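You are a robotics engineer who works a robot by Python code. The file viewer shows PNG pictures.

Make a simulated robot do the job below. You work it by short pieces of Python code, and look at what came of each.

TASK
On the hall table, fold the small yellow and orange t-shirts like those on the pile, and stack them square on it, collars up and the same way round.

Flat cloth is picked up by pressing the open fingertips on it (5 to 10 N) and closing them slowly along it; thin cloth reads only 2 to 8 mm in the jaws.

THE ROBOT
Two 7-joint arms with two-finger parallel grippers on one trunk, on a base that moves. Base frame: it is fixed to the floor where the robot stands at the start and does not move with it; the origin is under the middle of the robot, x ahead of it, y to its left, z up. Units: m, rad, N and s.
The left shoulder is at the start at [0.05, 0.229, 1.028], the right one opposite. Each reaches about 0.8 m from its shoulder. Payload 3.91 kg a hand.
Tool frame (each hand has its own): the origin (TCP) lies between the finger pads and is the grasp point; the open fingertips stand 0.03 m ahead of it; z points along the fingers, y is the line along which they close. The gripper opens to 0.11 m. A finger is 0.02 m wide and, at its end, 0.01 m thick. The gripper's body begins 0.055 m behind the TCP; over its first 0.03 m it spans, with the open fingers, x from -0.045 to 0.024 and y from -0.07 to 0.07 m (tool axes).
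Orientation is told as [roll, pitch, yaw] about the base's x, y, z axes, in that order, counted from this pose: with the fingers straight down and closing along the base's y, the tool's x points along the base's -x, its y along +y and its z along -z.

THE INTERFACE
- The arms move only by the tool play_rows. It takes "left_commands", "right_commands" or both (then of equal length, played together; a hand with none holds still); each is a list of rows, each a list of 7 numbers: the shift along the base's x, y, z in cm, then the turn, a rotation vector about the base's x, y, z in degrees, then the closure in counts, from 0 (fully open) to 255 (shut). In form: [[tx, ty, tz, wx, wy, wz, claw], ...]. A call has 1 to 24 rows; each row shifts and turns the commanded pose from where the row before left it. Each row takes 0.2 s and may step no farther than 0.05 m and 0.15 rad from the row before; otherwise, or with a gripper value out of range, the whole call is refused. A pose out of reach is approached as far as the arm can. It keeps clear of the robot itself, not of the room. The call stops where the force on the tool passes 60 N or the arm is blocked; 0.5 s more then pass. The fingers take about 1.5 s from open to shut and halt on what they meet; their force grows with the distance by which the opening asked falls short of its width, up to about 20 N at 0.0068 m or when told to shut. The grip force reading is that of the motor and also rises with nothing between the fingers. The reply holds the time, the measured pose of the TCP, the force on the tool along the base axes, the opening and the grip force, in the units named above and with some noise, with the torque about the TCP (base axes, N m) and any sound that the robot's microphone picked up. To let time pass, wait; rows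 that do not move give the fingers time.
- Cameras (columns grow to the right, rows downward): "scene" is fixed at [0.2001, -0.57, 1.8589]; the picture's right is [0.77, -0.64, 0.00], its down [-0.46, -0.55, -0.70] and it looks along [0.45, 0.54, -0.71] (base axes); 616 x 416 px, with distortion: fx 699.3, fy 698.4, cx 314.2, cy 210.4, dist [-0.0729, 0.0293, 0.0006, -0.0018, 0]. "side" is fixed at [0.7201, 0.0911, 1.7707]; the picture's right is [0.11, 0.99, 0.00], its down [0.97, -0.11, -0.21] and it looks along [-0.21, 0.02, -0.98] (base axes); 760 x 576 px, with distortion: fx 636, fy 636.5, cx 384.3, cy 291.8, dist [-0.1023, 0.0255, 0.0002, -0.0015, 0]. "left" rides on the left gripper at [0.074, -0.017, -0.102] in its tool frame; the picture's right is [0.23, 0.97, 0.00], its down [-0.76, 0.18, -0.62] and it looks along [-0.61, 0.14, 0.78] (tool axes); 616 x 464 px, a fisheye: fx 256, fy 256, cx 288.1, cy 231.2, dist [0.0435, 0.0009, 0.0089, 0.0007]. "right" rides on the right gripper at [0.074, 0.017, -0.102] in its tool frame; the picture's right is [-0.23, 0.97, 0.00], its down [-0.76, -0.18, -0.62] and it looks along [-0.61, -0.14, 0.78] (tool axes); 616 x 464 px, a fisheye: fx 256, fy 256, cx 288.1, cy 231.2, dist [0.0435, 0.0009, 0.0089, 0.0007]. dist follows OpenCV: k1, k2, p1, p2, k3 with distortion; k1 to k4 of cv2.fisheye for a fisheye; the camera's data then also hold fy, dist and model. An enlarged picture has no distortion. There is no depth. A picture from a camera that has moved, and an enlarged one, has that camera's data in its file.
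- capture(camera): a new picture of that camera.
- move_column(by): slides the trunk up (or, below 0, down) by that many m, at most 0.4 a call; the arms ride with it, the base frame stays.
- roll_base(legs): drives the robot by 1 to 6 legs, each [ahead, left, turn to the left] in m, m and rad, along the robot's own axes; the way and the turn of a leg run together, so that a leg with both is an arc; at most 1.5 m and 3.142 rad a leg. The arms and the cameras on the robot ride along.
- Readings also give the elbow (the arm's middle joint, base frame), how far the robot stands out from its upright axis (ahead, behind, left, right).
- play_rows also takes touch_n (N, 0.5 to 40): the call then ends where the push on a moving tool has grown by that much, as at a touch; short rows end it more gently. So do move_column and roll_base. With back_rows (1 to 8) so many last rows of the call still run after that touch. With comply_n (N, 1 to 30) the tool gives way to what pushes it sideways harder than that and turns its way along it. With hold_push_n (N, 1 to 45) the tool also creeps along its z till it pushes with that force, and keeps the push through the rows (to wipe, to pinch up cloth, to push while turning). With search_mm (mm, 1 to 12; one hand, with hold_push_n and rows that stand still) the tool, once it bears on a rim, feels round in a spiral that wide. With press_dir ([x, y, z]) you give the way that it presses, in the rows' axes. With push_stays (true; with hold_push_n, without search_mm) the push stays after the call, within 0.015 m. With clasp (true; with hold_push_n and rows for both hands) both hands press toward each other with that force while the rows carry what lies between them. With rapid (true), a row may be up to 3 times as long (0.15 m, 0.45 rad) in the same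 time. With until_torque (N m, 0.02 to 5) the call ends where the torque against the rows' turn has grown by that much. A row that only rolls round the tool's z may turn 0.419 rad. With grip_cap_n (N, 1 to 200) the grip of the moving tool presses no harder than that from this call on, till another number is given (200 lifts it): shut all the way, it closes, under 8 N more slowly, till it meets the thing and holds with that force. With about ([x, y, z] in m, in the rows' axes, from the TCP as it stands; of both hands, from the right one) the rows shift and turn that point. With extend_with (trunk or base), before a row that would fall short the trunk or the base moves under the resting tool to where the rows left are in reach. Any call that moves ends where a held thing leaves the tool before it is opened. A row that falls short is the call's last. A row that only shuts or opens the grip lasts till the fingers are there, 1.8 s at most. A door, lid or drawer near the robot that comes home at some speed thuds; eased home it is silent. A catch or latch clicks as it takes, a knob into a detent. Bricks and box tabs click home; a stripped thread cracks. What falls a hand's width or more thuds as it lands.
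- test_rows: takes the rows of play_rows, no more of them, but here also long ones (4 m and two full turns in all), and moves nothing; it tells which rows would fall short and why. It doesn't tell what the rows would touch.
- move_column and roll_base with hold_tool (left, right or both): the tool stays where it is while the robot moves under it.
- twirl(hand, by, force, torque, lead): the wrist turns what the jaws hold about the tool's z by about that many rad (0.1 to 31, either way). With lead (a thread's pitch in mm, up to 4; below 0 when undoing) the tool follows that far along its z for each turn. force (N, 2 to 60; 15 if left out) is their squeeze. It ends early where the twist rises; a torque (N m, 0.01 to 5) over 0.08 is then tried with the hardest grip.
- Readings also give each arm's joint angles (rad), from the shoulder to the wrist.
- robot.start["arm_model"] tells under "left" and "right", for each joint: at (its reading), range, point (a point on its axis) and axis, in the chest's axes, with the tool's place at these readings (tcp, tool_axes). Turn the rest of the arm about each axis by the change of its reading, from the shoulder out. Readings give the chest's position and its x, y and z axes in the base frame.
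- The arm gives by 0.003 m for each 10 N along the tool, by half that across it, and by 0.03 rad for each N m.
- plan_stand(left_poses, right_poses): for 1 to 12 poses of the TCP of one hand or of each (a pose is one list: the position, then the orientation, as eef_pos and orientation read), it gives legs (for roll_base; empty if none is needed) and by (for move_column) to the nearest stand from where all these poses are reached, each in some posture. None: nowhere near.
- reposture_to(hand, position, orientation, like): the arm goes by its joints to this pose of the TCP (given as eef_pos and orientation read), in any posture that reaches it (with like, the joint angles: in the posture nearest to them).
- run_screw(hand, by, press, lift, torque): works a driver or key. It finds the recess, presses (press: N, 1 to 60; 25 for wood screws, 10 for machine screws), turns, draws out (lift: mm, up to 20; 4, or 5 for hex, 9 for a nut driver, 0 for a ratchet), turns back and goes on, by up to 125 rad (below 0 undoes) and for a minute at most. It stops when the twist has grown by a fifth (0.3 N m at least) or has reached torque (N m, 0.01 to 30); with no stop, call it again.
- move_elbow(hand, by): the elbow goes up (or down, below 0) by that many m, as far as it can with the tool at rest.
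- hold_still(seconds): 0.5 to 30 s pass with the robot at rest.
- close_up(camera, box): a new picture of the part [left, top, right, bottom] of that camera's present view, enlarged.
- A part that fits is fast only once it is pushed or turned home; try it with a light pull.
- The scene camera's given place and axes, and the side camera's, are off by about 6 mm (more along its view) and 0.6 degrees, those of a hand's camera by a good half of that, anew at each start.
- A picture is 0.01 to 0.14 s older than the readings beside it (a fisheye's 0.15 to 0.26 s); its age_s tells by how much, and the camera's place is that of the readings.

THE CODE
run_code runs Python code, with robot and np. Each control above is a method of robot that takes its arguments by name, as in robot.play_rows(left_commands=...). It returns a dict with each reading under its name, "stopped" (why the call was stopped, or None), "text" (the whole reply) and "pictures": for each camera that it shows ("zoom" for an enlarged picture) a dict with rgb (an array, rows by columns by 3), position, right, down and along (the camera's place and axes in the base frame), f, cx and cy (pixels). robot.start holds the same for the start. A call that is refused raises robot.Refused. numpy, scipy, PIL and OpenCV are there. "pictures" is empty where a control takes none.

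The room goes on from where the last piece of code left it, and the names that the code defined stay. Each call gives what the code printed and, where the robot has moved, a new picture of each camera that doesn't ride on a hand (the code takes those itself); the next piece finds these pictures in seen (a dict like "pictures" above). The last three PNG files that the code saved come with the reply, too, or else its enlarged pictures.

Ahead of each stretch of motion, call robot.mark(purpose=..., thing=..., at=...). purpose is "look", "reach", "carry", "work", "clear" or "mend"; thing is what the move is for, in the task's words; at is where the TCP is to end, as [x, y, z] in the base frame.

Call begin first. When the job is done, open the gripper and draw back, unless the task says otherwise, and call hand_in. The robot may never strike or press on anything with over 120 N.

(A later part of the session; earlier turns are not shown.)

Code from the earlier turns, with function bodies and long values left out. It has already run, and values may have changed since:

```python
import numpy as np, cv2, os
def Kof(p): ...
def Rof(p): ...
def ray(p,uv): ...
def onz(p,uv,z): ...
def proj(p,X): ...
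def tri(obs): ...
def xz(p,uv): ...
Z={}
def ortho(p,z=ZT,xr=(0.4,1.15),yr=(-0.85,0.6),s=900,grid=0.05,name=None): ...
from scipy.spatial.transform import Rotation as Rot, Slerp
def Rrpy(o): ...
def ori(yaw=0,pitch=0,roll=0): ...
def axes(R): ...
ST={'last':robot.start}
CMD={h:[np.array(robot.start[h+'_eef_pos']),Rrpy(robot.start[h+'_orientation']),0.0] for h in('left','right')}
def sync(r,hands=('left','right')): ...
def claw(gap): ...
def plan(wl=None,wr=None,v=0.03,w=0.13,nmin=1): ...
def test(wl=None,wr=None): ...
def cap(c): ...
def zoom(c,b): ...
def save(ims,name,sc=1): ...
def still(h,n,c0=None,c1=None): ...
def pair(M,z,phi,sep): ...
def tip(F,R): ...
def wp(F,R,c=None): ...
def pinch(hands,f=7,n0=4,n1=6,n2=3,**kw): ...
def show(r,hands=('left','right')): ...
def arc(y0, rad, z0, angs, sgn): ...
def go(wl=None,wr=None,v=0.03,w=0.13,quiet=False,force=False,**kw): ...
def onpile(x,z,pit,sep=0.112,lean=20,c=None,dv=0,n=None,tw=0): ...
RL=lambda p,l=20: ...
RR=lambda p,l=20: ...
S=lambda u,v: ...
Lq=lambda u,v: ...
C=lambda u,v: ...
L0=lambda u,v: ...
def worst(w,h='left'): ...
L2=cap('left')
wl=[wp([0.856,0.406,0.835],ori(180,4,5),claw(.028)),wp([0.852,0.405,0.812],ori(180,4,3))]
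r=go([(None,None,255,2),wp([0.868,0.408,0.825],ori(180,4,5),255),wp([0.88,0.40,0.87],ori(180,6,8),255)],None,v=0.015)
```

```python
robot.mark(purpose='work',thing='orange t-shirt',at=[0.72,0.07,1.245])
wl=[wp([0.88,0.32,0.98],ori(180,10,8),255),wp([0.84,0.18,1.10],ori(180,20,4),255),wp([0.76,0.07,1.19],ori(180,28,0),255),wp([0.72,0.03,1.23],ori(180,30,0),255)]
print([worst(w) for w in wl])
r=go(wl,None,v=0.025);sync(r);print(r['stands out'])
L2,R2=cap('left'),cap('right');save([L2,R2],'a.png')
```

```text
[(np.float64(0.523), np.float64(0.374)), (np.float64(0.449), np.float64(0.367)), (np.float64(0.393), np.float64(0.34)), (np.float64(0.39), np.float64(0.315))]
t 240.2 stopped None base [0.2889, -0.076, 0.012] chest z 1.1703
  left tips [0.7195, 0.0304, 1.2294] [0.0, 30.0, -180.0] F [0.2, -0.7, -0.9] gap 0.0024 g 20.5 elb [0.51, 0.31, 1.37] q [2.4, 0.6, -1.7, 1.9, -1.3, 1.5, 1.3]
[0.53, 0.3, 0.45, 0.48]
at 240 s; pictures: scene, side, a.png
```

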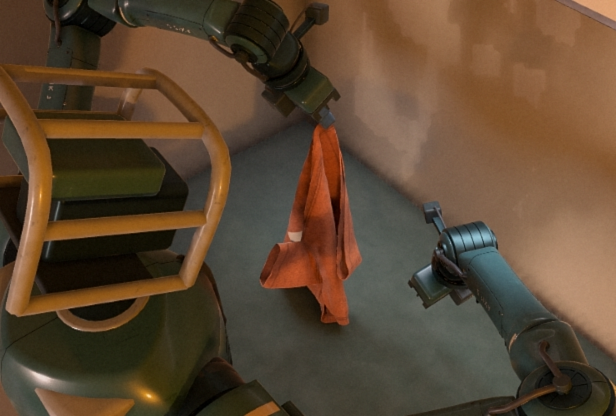

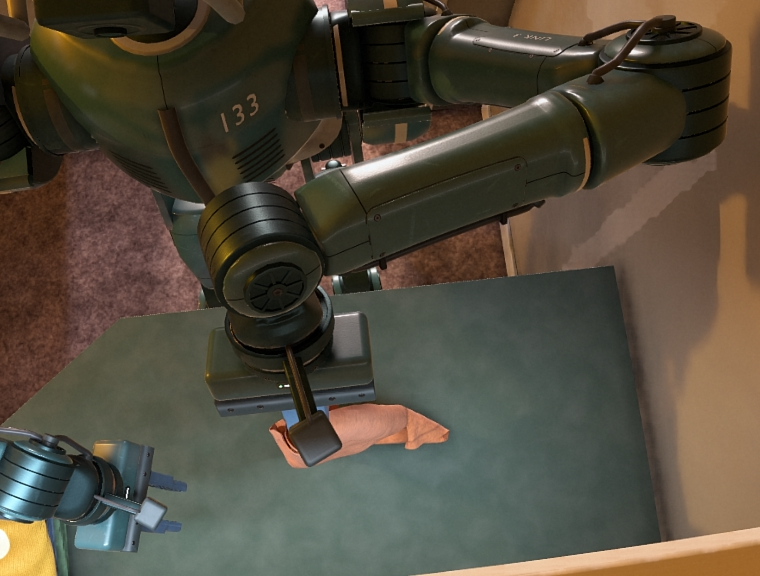

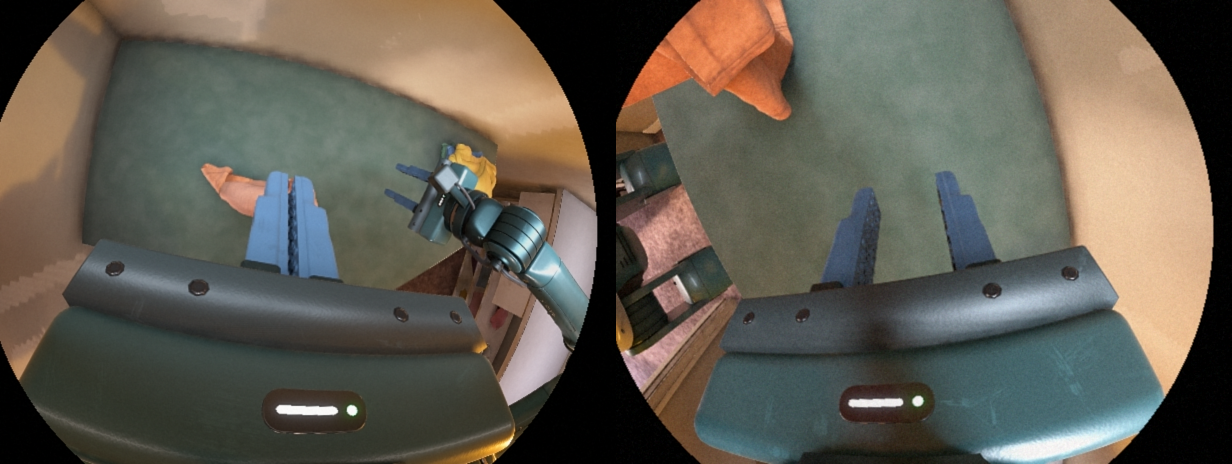

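```python
show(ST['last'])
Z['a']=zoom('scene',[245,110,385,335]);Z['b']=zoom('right',[20,0,200,130]);Z['c']=zoom('side',[255,385,460,480]);Z['d']=zoom('scene',[300,200,380,330])
save([Z['a']],'a.png',1.8);save([Z['b'],Z['d']],'b.png');save([Z['c']],'c.png')
```

```text
t 240.2 stopped None base [0.2889, -0.076, 0.012] chest z 1.1703
  left tips [0.7195, 0.0304, 1.2294] [0.0, 30.0, -180.0] F [0.2, -0.7, -0.9] gap 0.0024 g 20.5 elb [0.51, 0.31, 1.37] q [2.4, 0.6, -1.7, 1.9, -1.3, 1.5, 1.3]
  right tips [0.7818, -0.1699, 0.9771] [12.0, 20.0, -94.0] F [0.1, -0.2, 0.0] gap 0.0355 g 0.1 elb [0.58, -0.48, 1.27] q [2.0, 0.7, -2.1, 1.9, -1.4, 0.9, -0.3]
at 243 s; pictures: a.png, b.png, c.png
```

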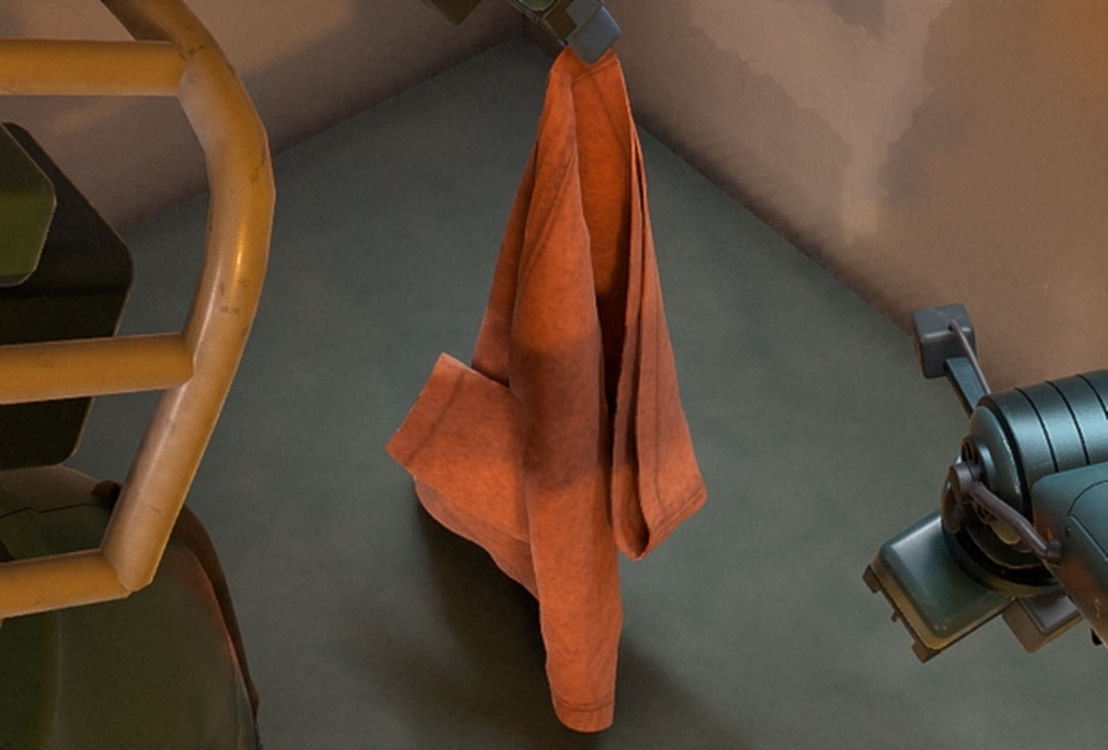

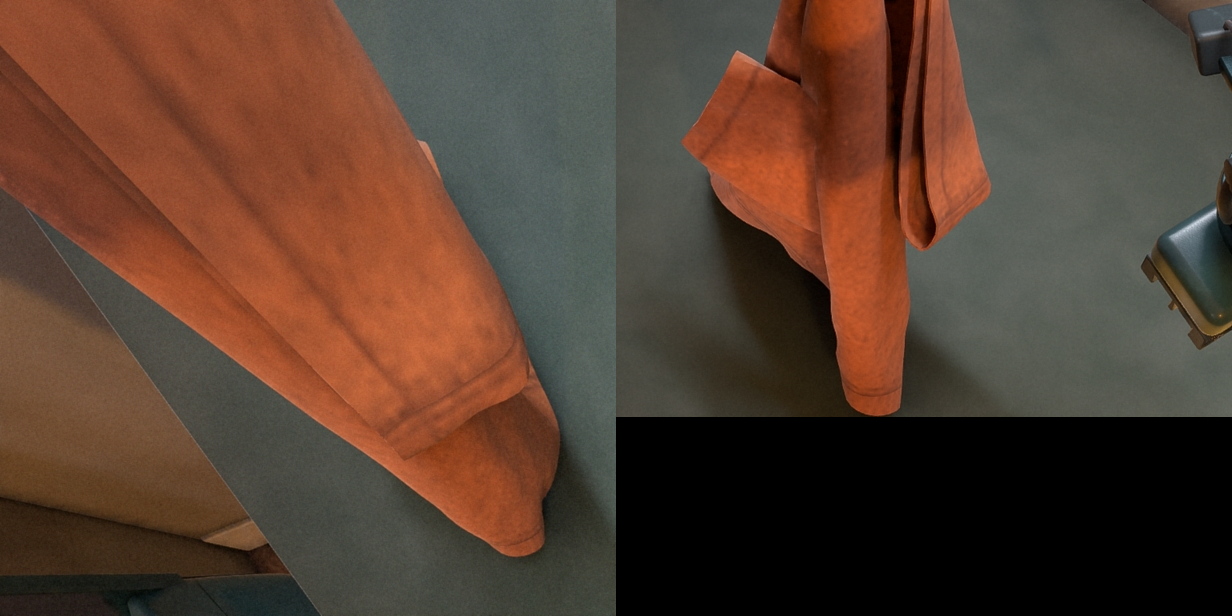

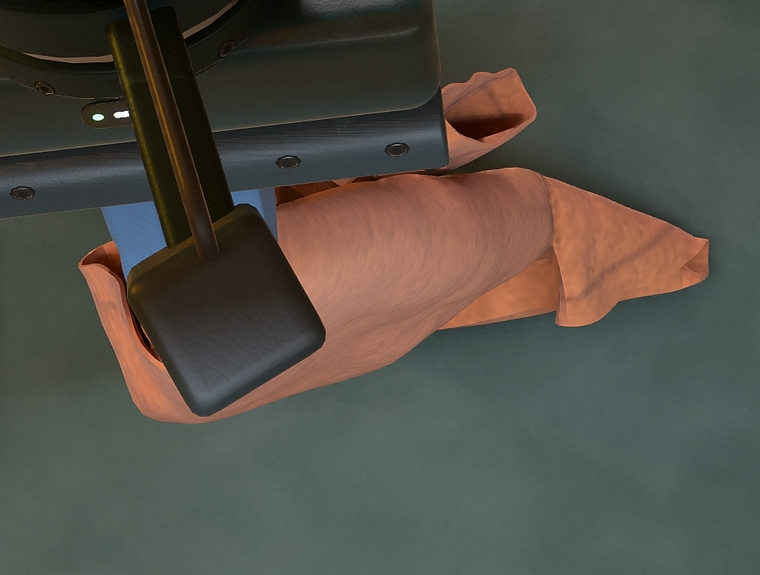

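```python
print('corner',tri([(Z['d'],(307,249)),(Z['b'],(404,459))]))
print('corner seam',tri([(Z['d'],(318,236)),(Z['b'],(388,438))]))
print('bend',tri([(Z['d'],(374,192)),(Z['b'],(528,372))]))
print('stitch/seam',tri([(Z['d'],(333,222)),(Z['b'],(409,415))]))
print('bottom',tri([(Z['d'],(258,414)),(Z['b'],(522,556))]))
print('corner side',tri([(Z['d'],(307,249)),(Z['c'],(80,263)),(Z['b'],(404,459))]))
print('bend side',tri([(Z['d'],(374,192)),(Z['c'],(143,415)),(Z['b'],(528,372))]))
print('sleeve R',tri([(Z['d'],(67,143)),(Z['c'],(514,68))]), tri([(Z['d'],(122,52)),(Z['c'],(537,112))]))
```

```text
corner (array([ 0.69426517, -0.04128648,  0.95792528]), [0.0029, 0.0029])
corner seam (array([ 0.69856552, -0.04300568,  0.96889906]), [0.0013, 0.0013])
bend (array([ 0.74964699, -0.03043432,  0.9535799 ]), [0.0014, 0.0014])
stitch/seam (array([ 0.70964659, -0.04148131,  0.97087521]), [0.0007, 0.0007])
bottom (array([ 0.6712258 , -0.0353932 ,  0.82347233]), [0.0054, 0.0054])
corner side (array([ 0.69790251, -0.04264165,  0.95918312]), [0.0053, 0.0063, 0.0036])
bend side (array([ 0.7526353 , -0.02817801,  0.95022333]), [0.0014, 0.0041, 0.0038])
sleeve R (array([0.65262082, 0.11154146, 0.94075188]), [0.0009, 0.0009]) (array([0.67970102, 0.10995262, 0.99670732]), [0.0087, 0.0087])
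at 243 s; pictures: none, as the robot has not moved
```

```python
sync(ST['last']);CMD['left'][2]=255
Rg=Rot.from_euler('z',35,degrees=True)*ori(-180,62,0);zg=axes(Rg)[:,2];print(axes(Rg).round(2))
G=np.array([0.712,-0.040,0.970])
wr=[wp([0.71,-0.135,1.0],Rot.from_euler('z',20,degrees=True)*ori(-145,40,8),claw(.034)),wp(G-0.055*zg,Rg,claw(.034))]
test(None,wr+[wp(G,Rg)])
robot.mark(purpose='reach',thing='orange t-shirt',at=[float(v) for v in tip(G,Rg)])
r=go(None,wr,v=0.03,w=0.13);sync(r,['right'])
Z['a']=zoom('right',[200,60,400,260]);Z['b']=zoom('scene',[295,200,385,310]);save([Z['a'],Z['b']],'a.png')
```

```text
[[ 0.38  0.57  0.72]
 [ 0.27 -0.82  0.51]
 [ 0.88  0.   -0.47]]
right hand would fall short: row 2, 3 (row 2: joint 4, 5 at its end (1 is at the shoulder); short by 0.01 m and 0.07 rad; another posture of the arm reaches the last pose; with extend_with the robot looks for a place from which the rows are in reach)
Traceback (most recent call last):
  File "code65", line 8, in <module>
    r=go(None,wr,v=0.03,w=0.13);sync(r,['right'])
  File "code53", line 7, in go
    if 'every row is in reach' not in t and not force: raise RuntimeError(t)
                                                       ^^^^^^^^^^^^^^^^^^^^^
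RuntimeError: right hand would fall short: row 2 (row 2: joint 4, 5 at its end (1 is at the shoulder); short by 0.01 m and 0.07 rad; the last pose is in reach with the trunk moved by 0.05 m; with extend_with the robot looks for a place from which the rows are in reach)
at 243 s; pictures: scene, side
```

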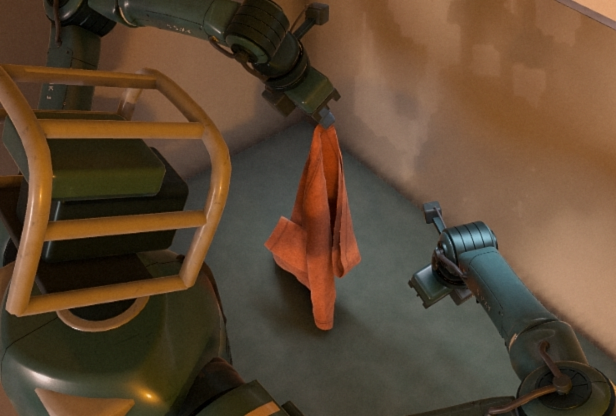

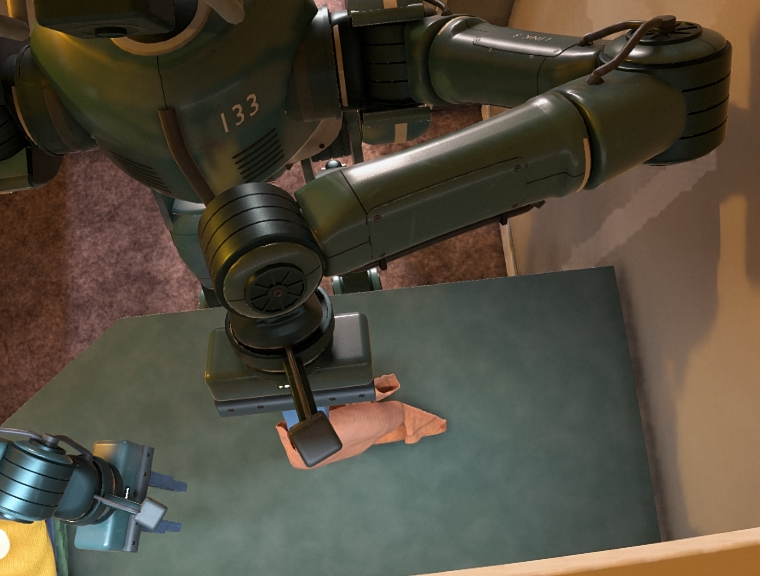

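```python
for hd,p in [(35,50),(45,55),(45,62),(40,45),(50,50)]:
    Rg=Rot.from_euler('z',hd,degrees=True)*ori(-180,p,0);zg=axes(Rg)[:,2]
    wr=[wp([0.72,-0.135,1.0],Rot.from_euler('z',20,degrees=True)*ori(-140,35,10),claw(.034)),wp(G-0.05*zg,Rg,claw(.034)),wp(G,Rg),wp([0.72,-0.12,1.03],Rot.from_euler('z',20,degrees=True)*ori(-140,35,10)),wp([0.72,-0.21,1.23],ori(-90,30,0))]
    print(hd,p,end=' ');test(None,wr)
```

```text
35 50 every row is in reach
45 55 every row is in reach
45 62 every row is in reach
40 45 every row is in reach
50 50 every row is in reach
at 243 s; pictures: scene, side
```

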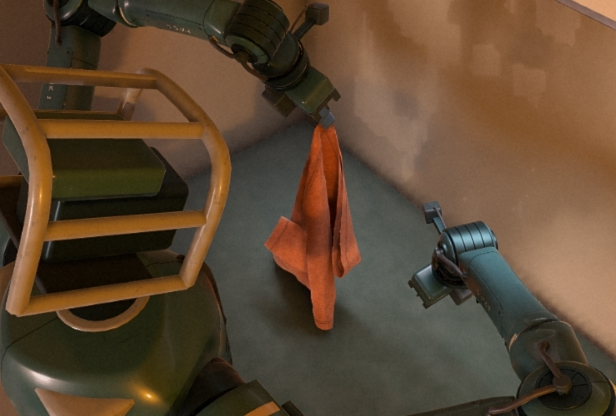

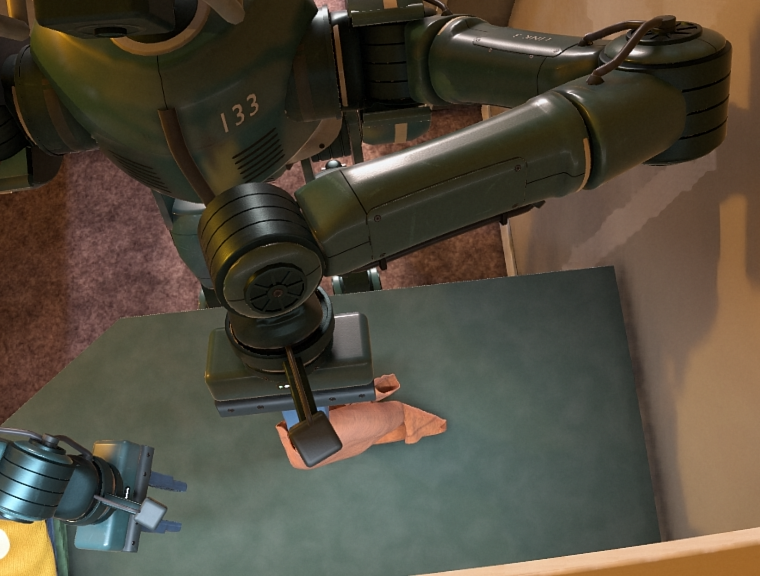

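```python
Rg=Rot.from_euler('z',40,degrees=True)*ori(-180,55,0);zg=axes(Rg)[:,2]
wr=[wp([0.72,-0.135,1.0],Rot.from_euler('z',20,degrees=True)*ori(-140,35,10),claw(.034)),wp(G-0.055*zg+[0,-0.005,0],Rg,claw(.034))]
robot.mark(purpose='reach',thing='orange t-shirt',at=[float(v) for v in tip(G,Rg)])
r=go(None,wr,v=0.03,w=0.13);sync(r,['right'])
Z['a']=zoom('right',[200,80,400,280]);Z['b']=zoom('scene',[295,200,385,310]);save([Z['a'],Z['b']],'a.png')
```

```text
t 244.9 stopped None base [0.289, -0.076, 0.012] chest z 1.1709
  right tips [0.6766, -0.0739, 1.0017] [0.0, 55.0, -140.0] F [0.1, 0.1, 0.3] gap 0.0355 g 0.1 elb [0.6, -0.47, 1.21] q [1.7, 0.6, -1.9, 2.5, -2.7, 1.1, 1.6]
at 245 s; pictures: scene, side, a.png
```

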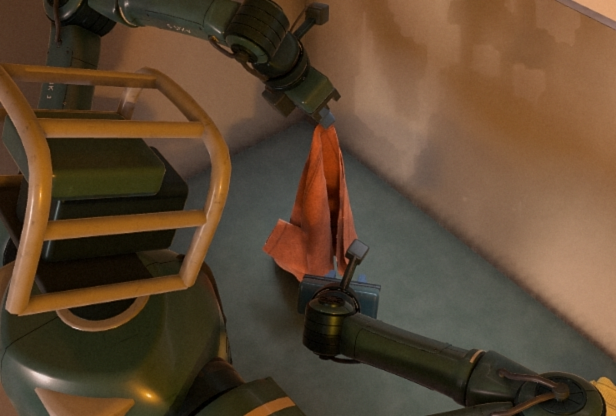

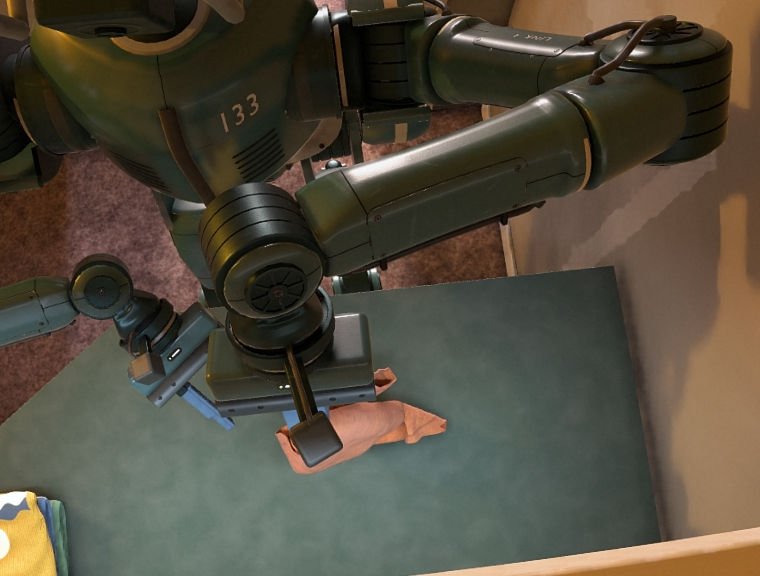

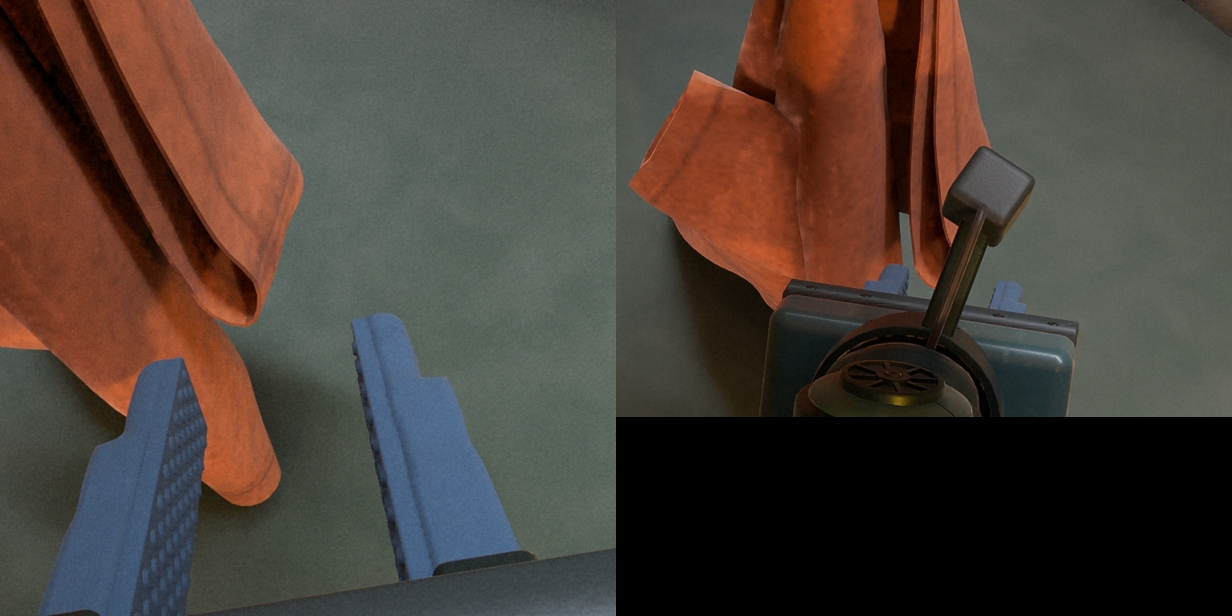

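```python
Z['c']=zoom('side',[262,415,332,485]);save([Z['c']],'a.png',0.7)
print(tri([(Z['a'],(243,326)),(Z['b'],(317,289))]))
print(tri([(Z['a'],(192,292)),(Z['b'],(299,262))]))
print(tri([(Z['a'],(302,178)),(Z['c'],(255,497))]))
print('hem outer 4cm up',ray(Z['a'],(190,215)),Z['a']['position'])
for z in (0.955,0.96,0.965): print(z,onz(Z['a'],[(243,326)],z).round(4))
```

```text
(array([ 0.69430684, -0.0459167 ,  0.96920935]), [0.0008, 0.0008])
(array([ 0.69428364, -0.03208652,  0.97621343]), [0.0008, 0.0008])
(array([ 0.75815291, -0.03599443,  0.95960837]), [0.0093, 0.0093])
hem outer 4cm up [[ 0.36997102  0.53289238 -0.76101718]] [ 0.6369 -0.1291  1.1373]
0.955 [[ 0.6994 -0.0398  0.955 ]]
0.96 [[ 0.6977 -0.0422  0.96  ]]
0.965 [[ 0.696  -0.0447  0.965 ]]
at 245 s; pictures: a.png
```

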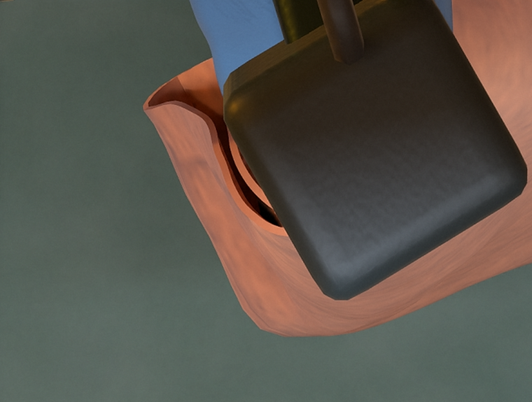

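```python
G=np.array([0.713,-0.029,0.964])
r=go(None,[wp(G-0.03*zg,Rg,claw(.04)),wp(G,Rg,claw(.04)),(None,None,255,5),(None,None,255,2)],v=0.015);sync(r,['right'])
Z['a']=zoom('right',[200,80,400,280]);Z['b']=zoom('scene',[295,200,385,310]);save([Z['a'],Z['b']],'a.png',0.8)
```

```text
t 248.5 stopped None base [0.289, -0.076, 0.012] chest z 1.169
  right tips [0.7137, -0.0296, 0.9636] [0.0, 55.0, -140.0] F [0.1, -0.1, -0.1] gap 0.0027 g 20.1 elb [0.63, -0.43, 1.18] q [1.6, 0.5, -2.0, 2.3, -2.8, 1.0, 1.6]
at 249 s; pictures: scene, side, a.png
```

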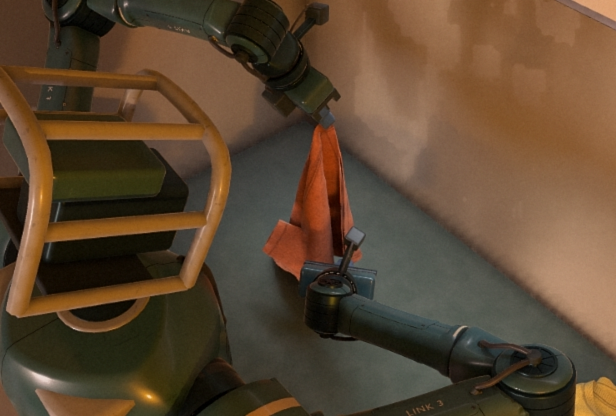

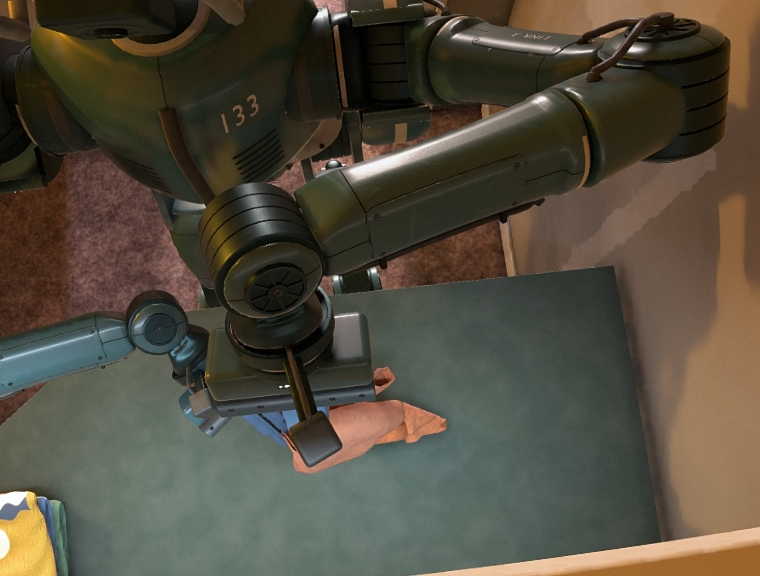

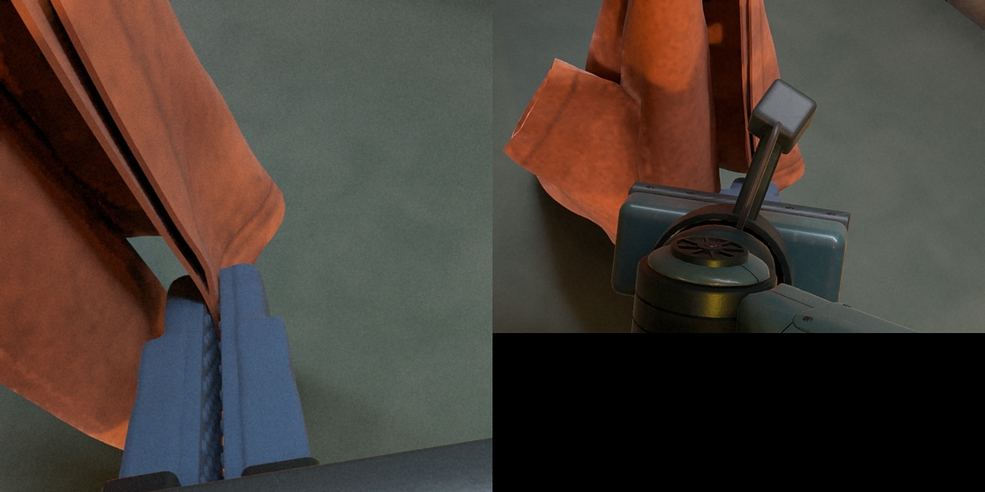

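```python
Rf=ori(-90,30,0);sl=Slerp([0,1],Rot.concatenate([Rg,Rf]))
wl=[];wr=[]
for t,a in [(0.2,26),(0.45,45),(0.75,68),(1.0,90)]:
    Lp=np.array([0.7195-0.04*t,0.030+0.036*t,1.229+0.02*t])
    wl.append(wp(Lp,ori(180,30,0),255));wr.append(wp(Lp+0.268*np.array([0,-np.sin(np.radians(a)),-np.cos(np.radians(a))]),sl(t),255))
print([worst(w) for w in wl])
robot.mark(purpose='work',thing='orange t-shirt',at=[0.665,-0.2,1.275])
r=go(wl,wr,v=0.025);sync(r);print(r['stands out'])
L2,R2=cap('left'),cap('right');save([L2,R2],'a.png')
save([zoom('scene',[240,100,470,400]),zoom('side',[0,300,420,520])],'b.png')
```

```text
[(np.float64(0.385), np.float64(0.322)), (np.float64(0.379), np.float64(0.33)), (np.float64(0.372), np.float64(0.339)), (np.float64(0.367), np.float64(0.347))]
t 252.4 stopped None base [0.2889, -0.076, 0.012] chest z 1.1706
  left tips [0.6798, 0.0663, 1.2491] [0.0, 30.0, 180.0] F [-0.1, -1.0, -0.3] gap 0.0024 g 19.7 elb [0.48, 0.35, 1.37] q [2.5, 0.7, -1.7, 2.0, -1.2, 1.6, 1.2]
  right tips [0.6785, -0.2014, 1.25] [30.0, -0.0, -90.0] F [0.0, 0.2, -0.3] gap 0.0027 g 20.6 elb [0.47, -0.48, 1.4] q [2.7, 0.7, -1.8, 2.0, -1.1, 1.5, -0.3]
[0.41, 0.3, 0.48, 0.47]
at 253 s; pictures: scene, side, a.png, b.png
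```

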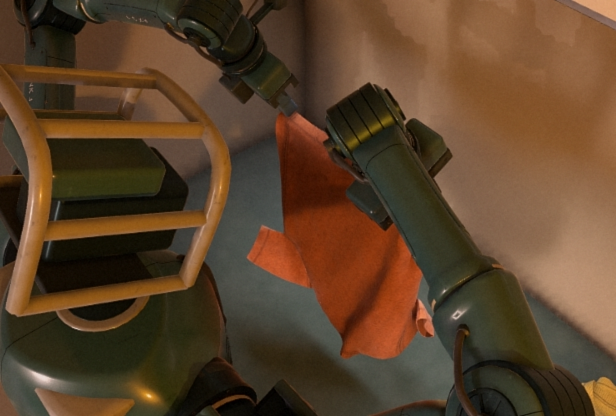

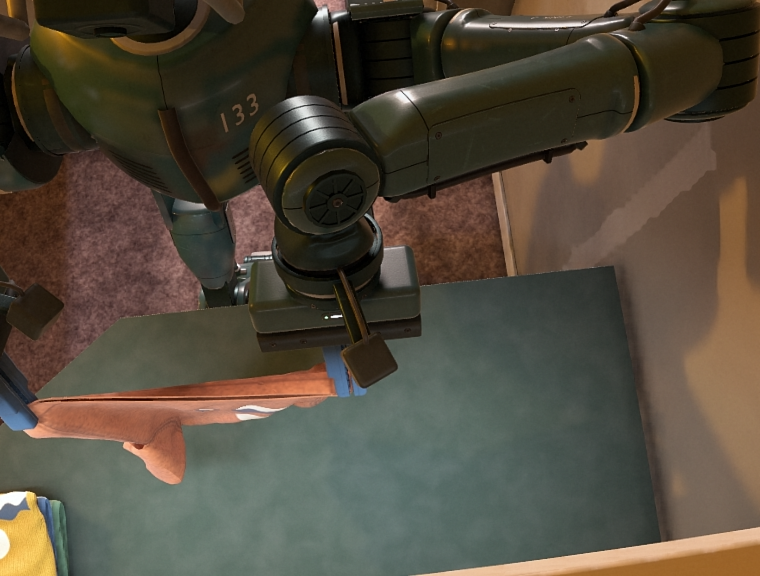

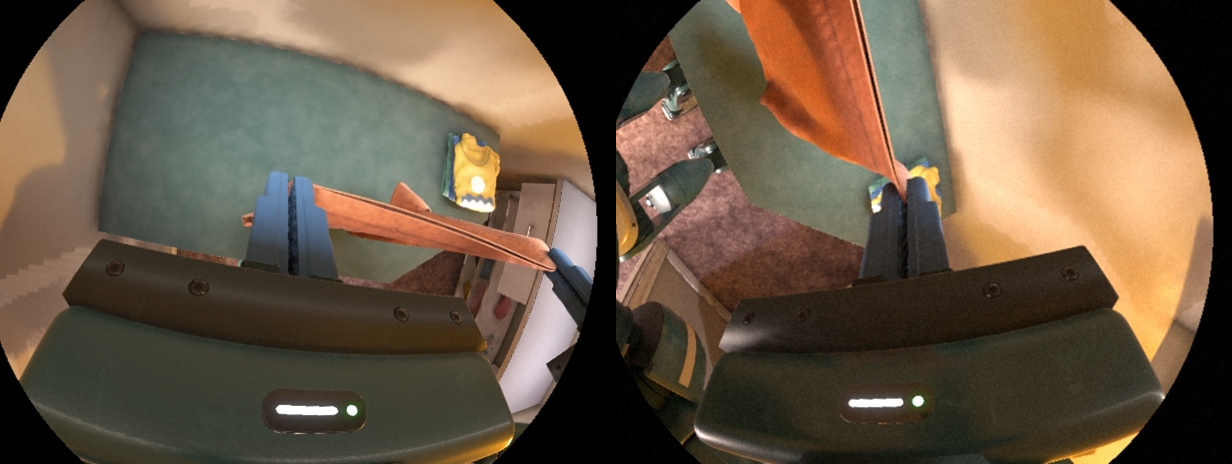

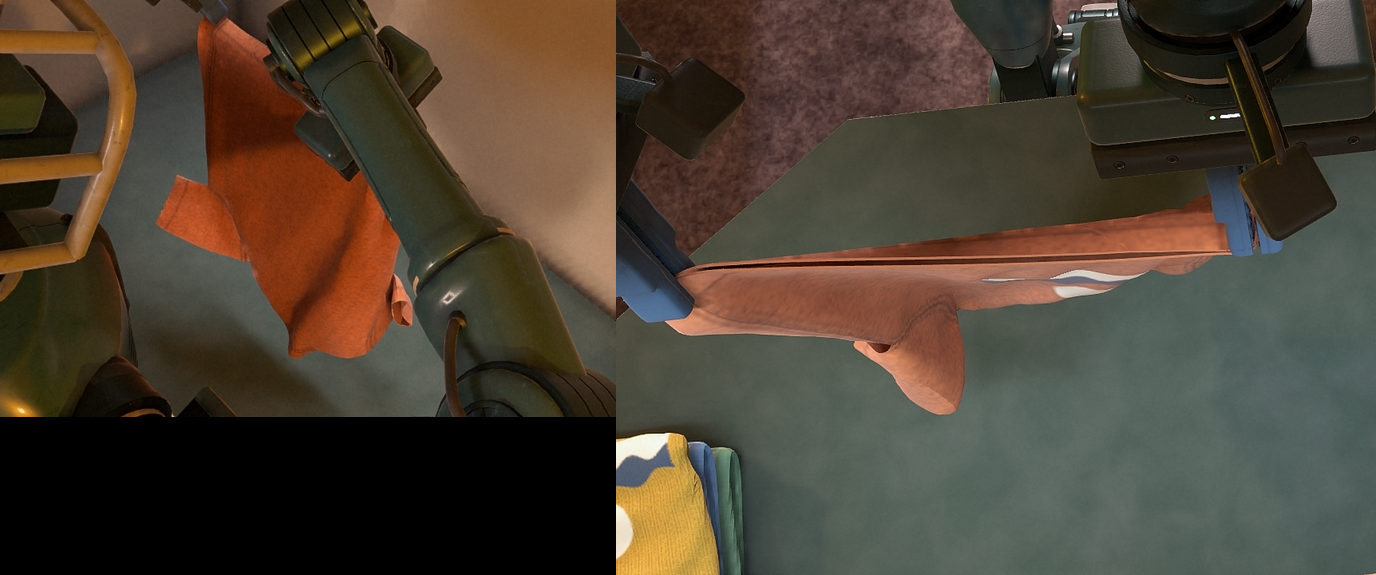

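```python
Z['a']=zoom('scene',[320,270,450,380]);Z['b']=zoom('right',[130,60,300,200]);Z['c']=zoom('left',[330,160,470,260]);save([Z['a'],Z['b']],'a.png');save([Z['c']],'b.png')
print(tri([(cap('scene'),(343,358)),(R2,(146,103))]))
```

```text
(array([ 0.6229232 , -0.13057622,  0.9002346 ]), [0.0003, 0.0003])
at 255 s; pictures: a.png, b.png
```

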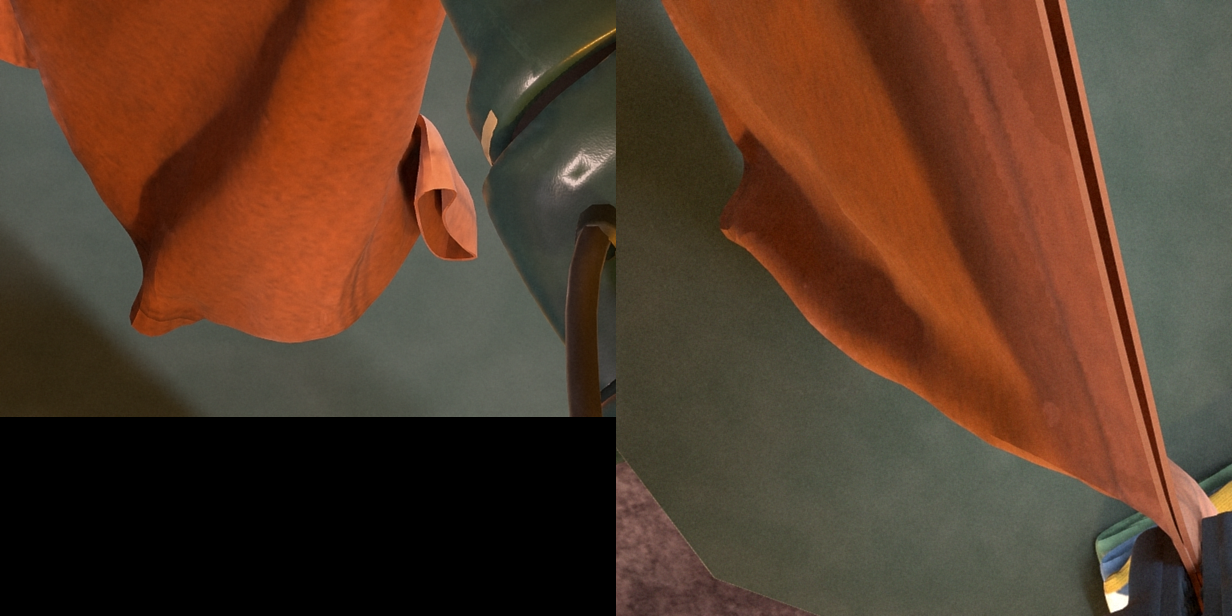

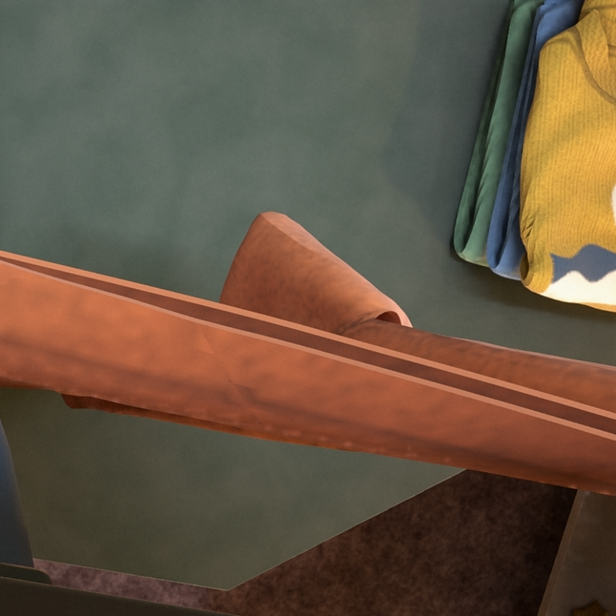

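```python
wl=[];wr=[]
for x,z,pit,dy in [(0.59,1.215,30,-0.03),(0.548,1.17,30,-0.045),(0.555,1.145,30,-0.04),(0.615,1.105,27,-0.015),(0.76,0.96,16,0),(0.908,0.816,6,0)]:
    wl.append(wp([x,0.068+dy,z+0.004],ori(180,pit),255));wr.append(wp([x,-0.202+dy,z],ori(-90,pit),255))
print([worst(w) for w in wl])
robot.mark(purpose='work',thing='orange t-shirt',at=[0.905,0.068,0.85])
r=go(wl,wr,v=0.025);sync(r)
L2,R2=cap('left'),cap('right');save([L2,R2],'a.png')
ortho(zoom('side',[120,300,420,576]),z=0.805,xr=(0.48,0.95),yr=(-0.35,0.22),s=1800,name='b.png');
```

```text
[(np.float64(0.301), np.float64(0.341)), (np.float64(0.254), np.float64(0.327)), (np.float64(0.236), np.float64(0.33)), (np.float64(0.244), np.float64(0.359)), (np.float64(0.372), np.float64(0.347)), (np.float64(0.57), np.float64(0.22))]
Traceback (most recent call last):
  File "code72", line 7, in <module>
    r=go(wl,wr,v=0.025);sync(r)
  File "code53", line 7, in go
    if 'every row is in reach' not in t and not force: raise RuntimeError(t)
                                                       ^^^^^^^^^^^^^^^^^^^^^
RuntimeError: left hand would fall short: row 2 (row 2: the arm would meet the robot's body; short by 0.022 m and 0.0 rad; another posture of the arm reaches the last pose; with extend_with the robot looks for a place from which the rows are in reach)
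right hand would fall short: row 2, 3, 4 (row 2: joint 4 at its end (1 is at the shoulder); short by 0.006 m and 0.0 rad; another posture of the arm reaches the last pose; with extend_with the robot looks for a place from which the rows are in reach)
at 255 s; pictures: scene, side
```

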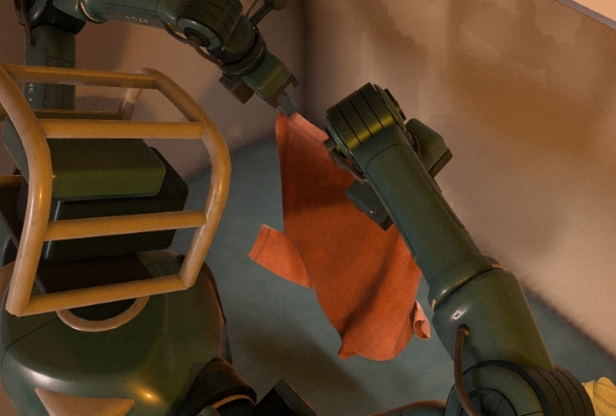

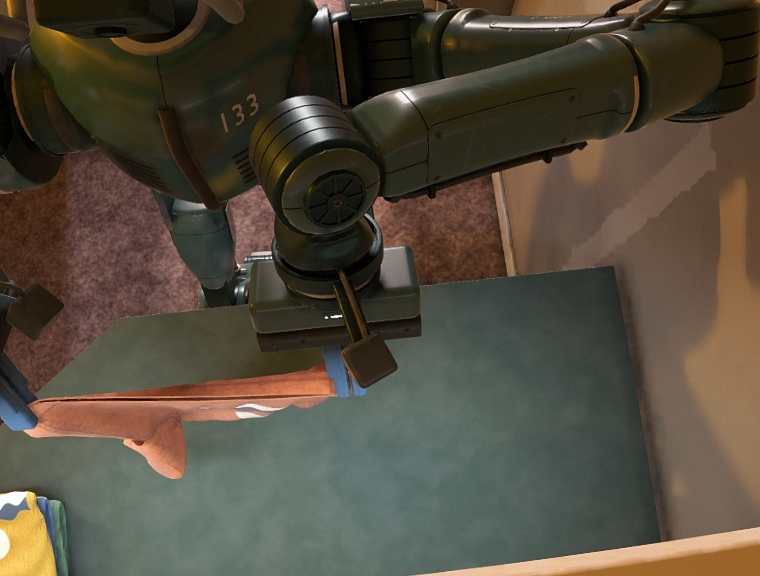

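```python
wl=[];wr=[]
for x,z,pit,dy in [(0.60,1.215,23,-0.02),(0.555,1.172,17,-0.032),(0.562,1.146,17,-0.029),(0.62,1.105,17,-0.01),(0.765,0.96,12,0),(0.912,0.816,6,0)]:
    wl.append(wp([x,0.068+dy,z+0.004],ori(180,pit),255));wr.append(wp([x,-0.202+dy,z],ori(-90,pit),255))
print([worst(w) for w in wl])
robot.mark(purpose='work',thing='orange t-shirt',at=[0.909,0.068,0.85])
r=go(wl,wr,v=0.025);sync(r)
L2,R2=cap('left'),cap('right');save([L2,R2],'a.png')
ortho(zoom('side',[120,300,420,576]),z=0.805,xr=(0.48,0.95),yr=(-0.35,0.22),s=1800,name='b.png');
```

```text
[(np.float64(0.324), np.float64(0.346)), (np.float64(0.29), np.float64(0.341)), (np.float64(0.273), np.float64(0.344)), (np.float64(0.281), np.float64(0.361)), (np.float64(0.391), np.float64(0.34)), (np.float64(0.574), np.float64(0.215))]
t 261.9 stopped None base [0.2889, -0.076, 0.012] chest z 1.171
  left tips [0.9126, 0.0681, 0.8208] [-0.0, 6.0, 180.0] F [-0.1, -1.0, 0.1] gap 0.0024 g 20.0 elb [0.64, 0.21, 1.14] q [1.5, 0.2, -2.0, 0.8, -1.4, 1.1, 0.6]
  right tips [0.9127, -0.2023, 0.8167] [6.0, 0.0, -90.0] F [-0.3, 0.0, 0.1] gap 0.0027 g 19.4 elb [0.65, -0.35, 1.14] q [1.5, 0.2, -2.0, 0.8, -1.4, 1.1, -0.9]
at 262 s; pictures: scene, side, a.png, b.png
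```

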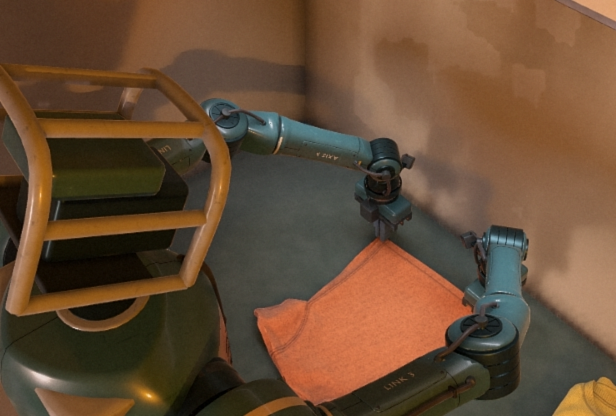

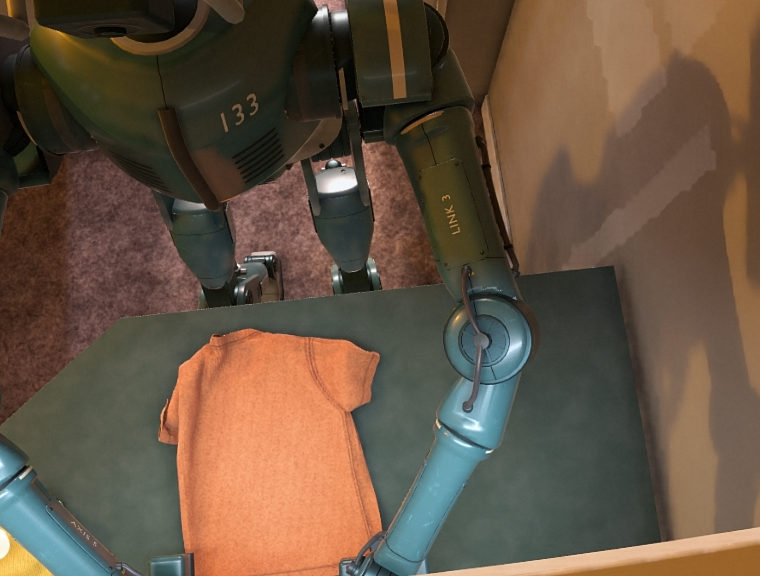

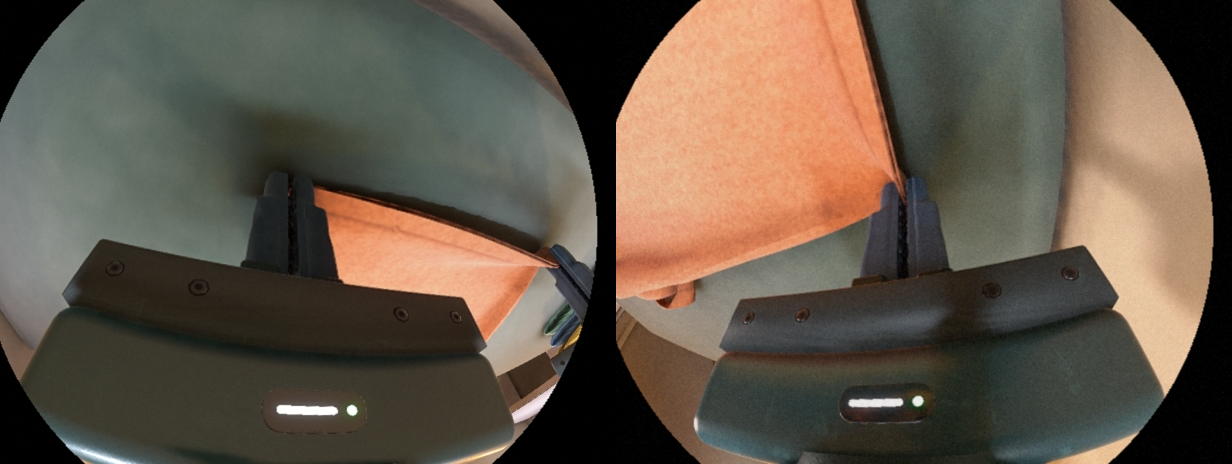

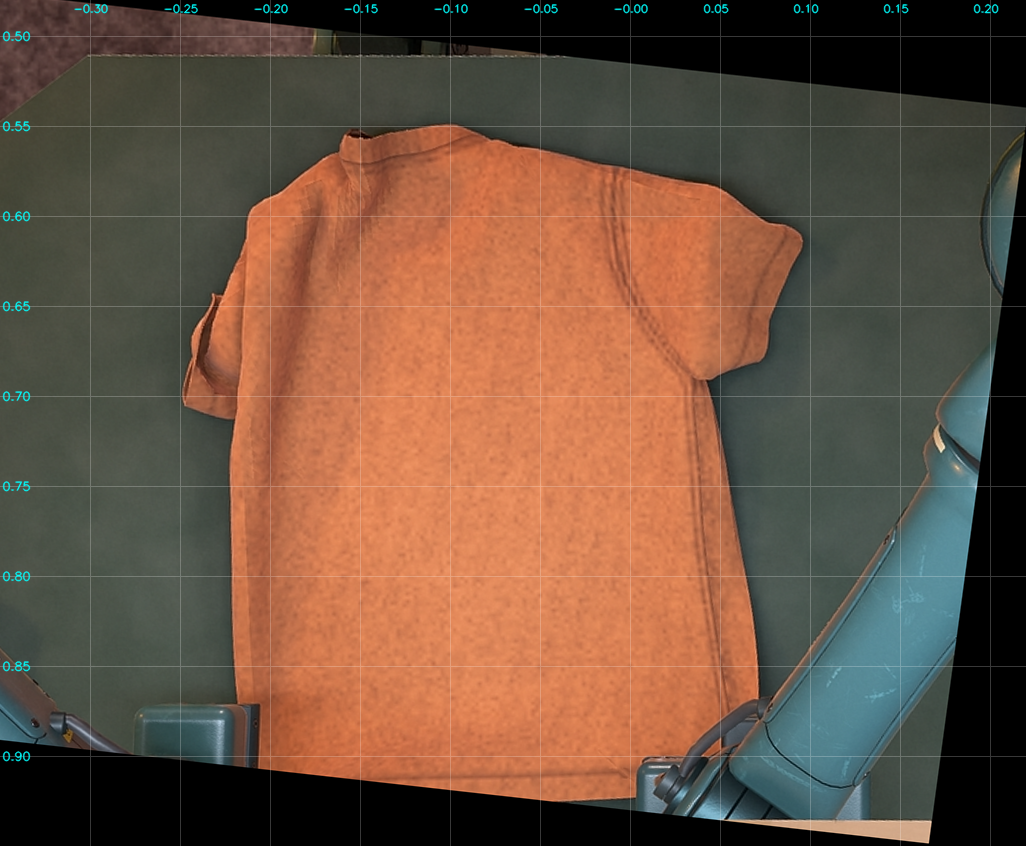

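```python
robot.mark(purpose='work',thing='orange t-shirt',at=[0.925,0.036,0.85])
r=go([wp([0.924,0.05,0.828],ori(180,9),255),wp([0.932,0.038,0.815],ori(180,12),255)],[wp([0.92,-0.221,0.824],ori(-90,9),255),wp([0.926,-0.234,0.813],ori(-90,12),255)],v=0.012,quiet=True)
robot.mark(purpose='clear',thing='orange t-shirt',at=[0.92,0.045,0.89])
r=go([(*wp([0.932,0.040,0.815],ori(180,12),claw(.022)),4),wp([0.925,0.045,0.86],ori(175,12),claw(.03))],None,v=0.02,quiet=True)
S1=zoom('side',[120,300,420,576])
robot.mark(purpose='reach',thing='orange t-shirt',at=[0.67,-0.24,0.84])
r=go([wp([0.76,0.0,0.89],ori(110,6)),wp([0.66,-0.09,0.89],ori(55,0)),wp([0.665,-0.225,0.875],ori(10,0),claw(.034))],None,v=0.04,w=0.145);sync(r)
L2=cap('left');Z['a']=zoom('left',[200,120,400,300]);Z['b']=zoom('side',[130,345,250,465]);save([Z['a'],Z['b']],'a.png')
save([ortho(S1,z=0.805,xr=(0.48,0.95),yr=(-0.32,0.15),s=1400),ortho(L2,z=0.808,xr=(0.5,0.8),yr=(-0.32,0.0),s=2000)],'b.png')
```

```text
t 270.7 stopped None base [0.289, -0.076, 0.012] chest z 1.1712
  left tips [0.6658, -0.2246, 0.8748] [-0.0, -0.0, 10.0] F [-0.1, 0.5, 0.4] gap 0.033 g 0.0 elb [0.64, 0.06, 1.18] q [1.6, -0.2, -1.9, 1.3, -1.5, 1.3, -1.4]
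at 271 s; pictures: scene, side, a.png, b.png
```

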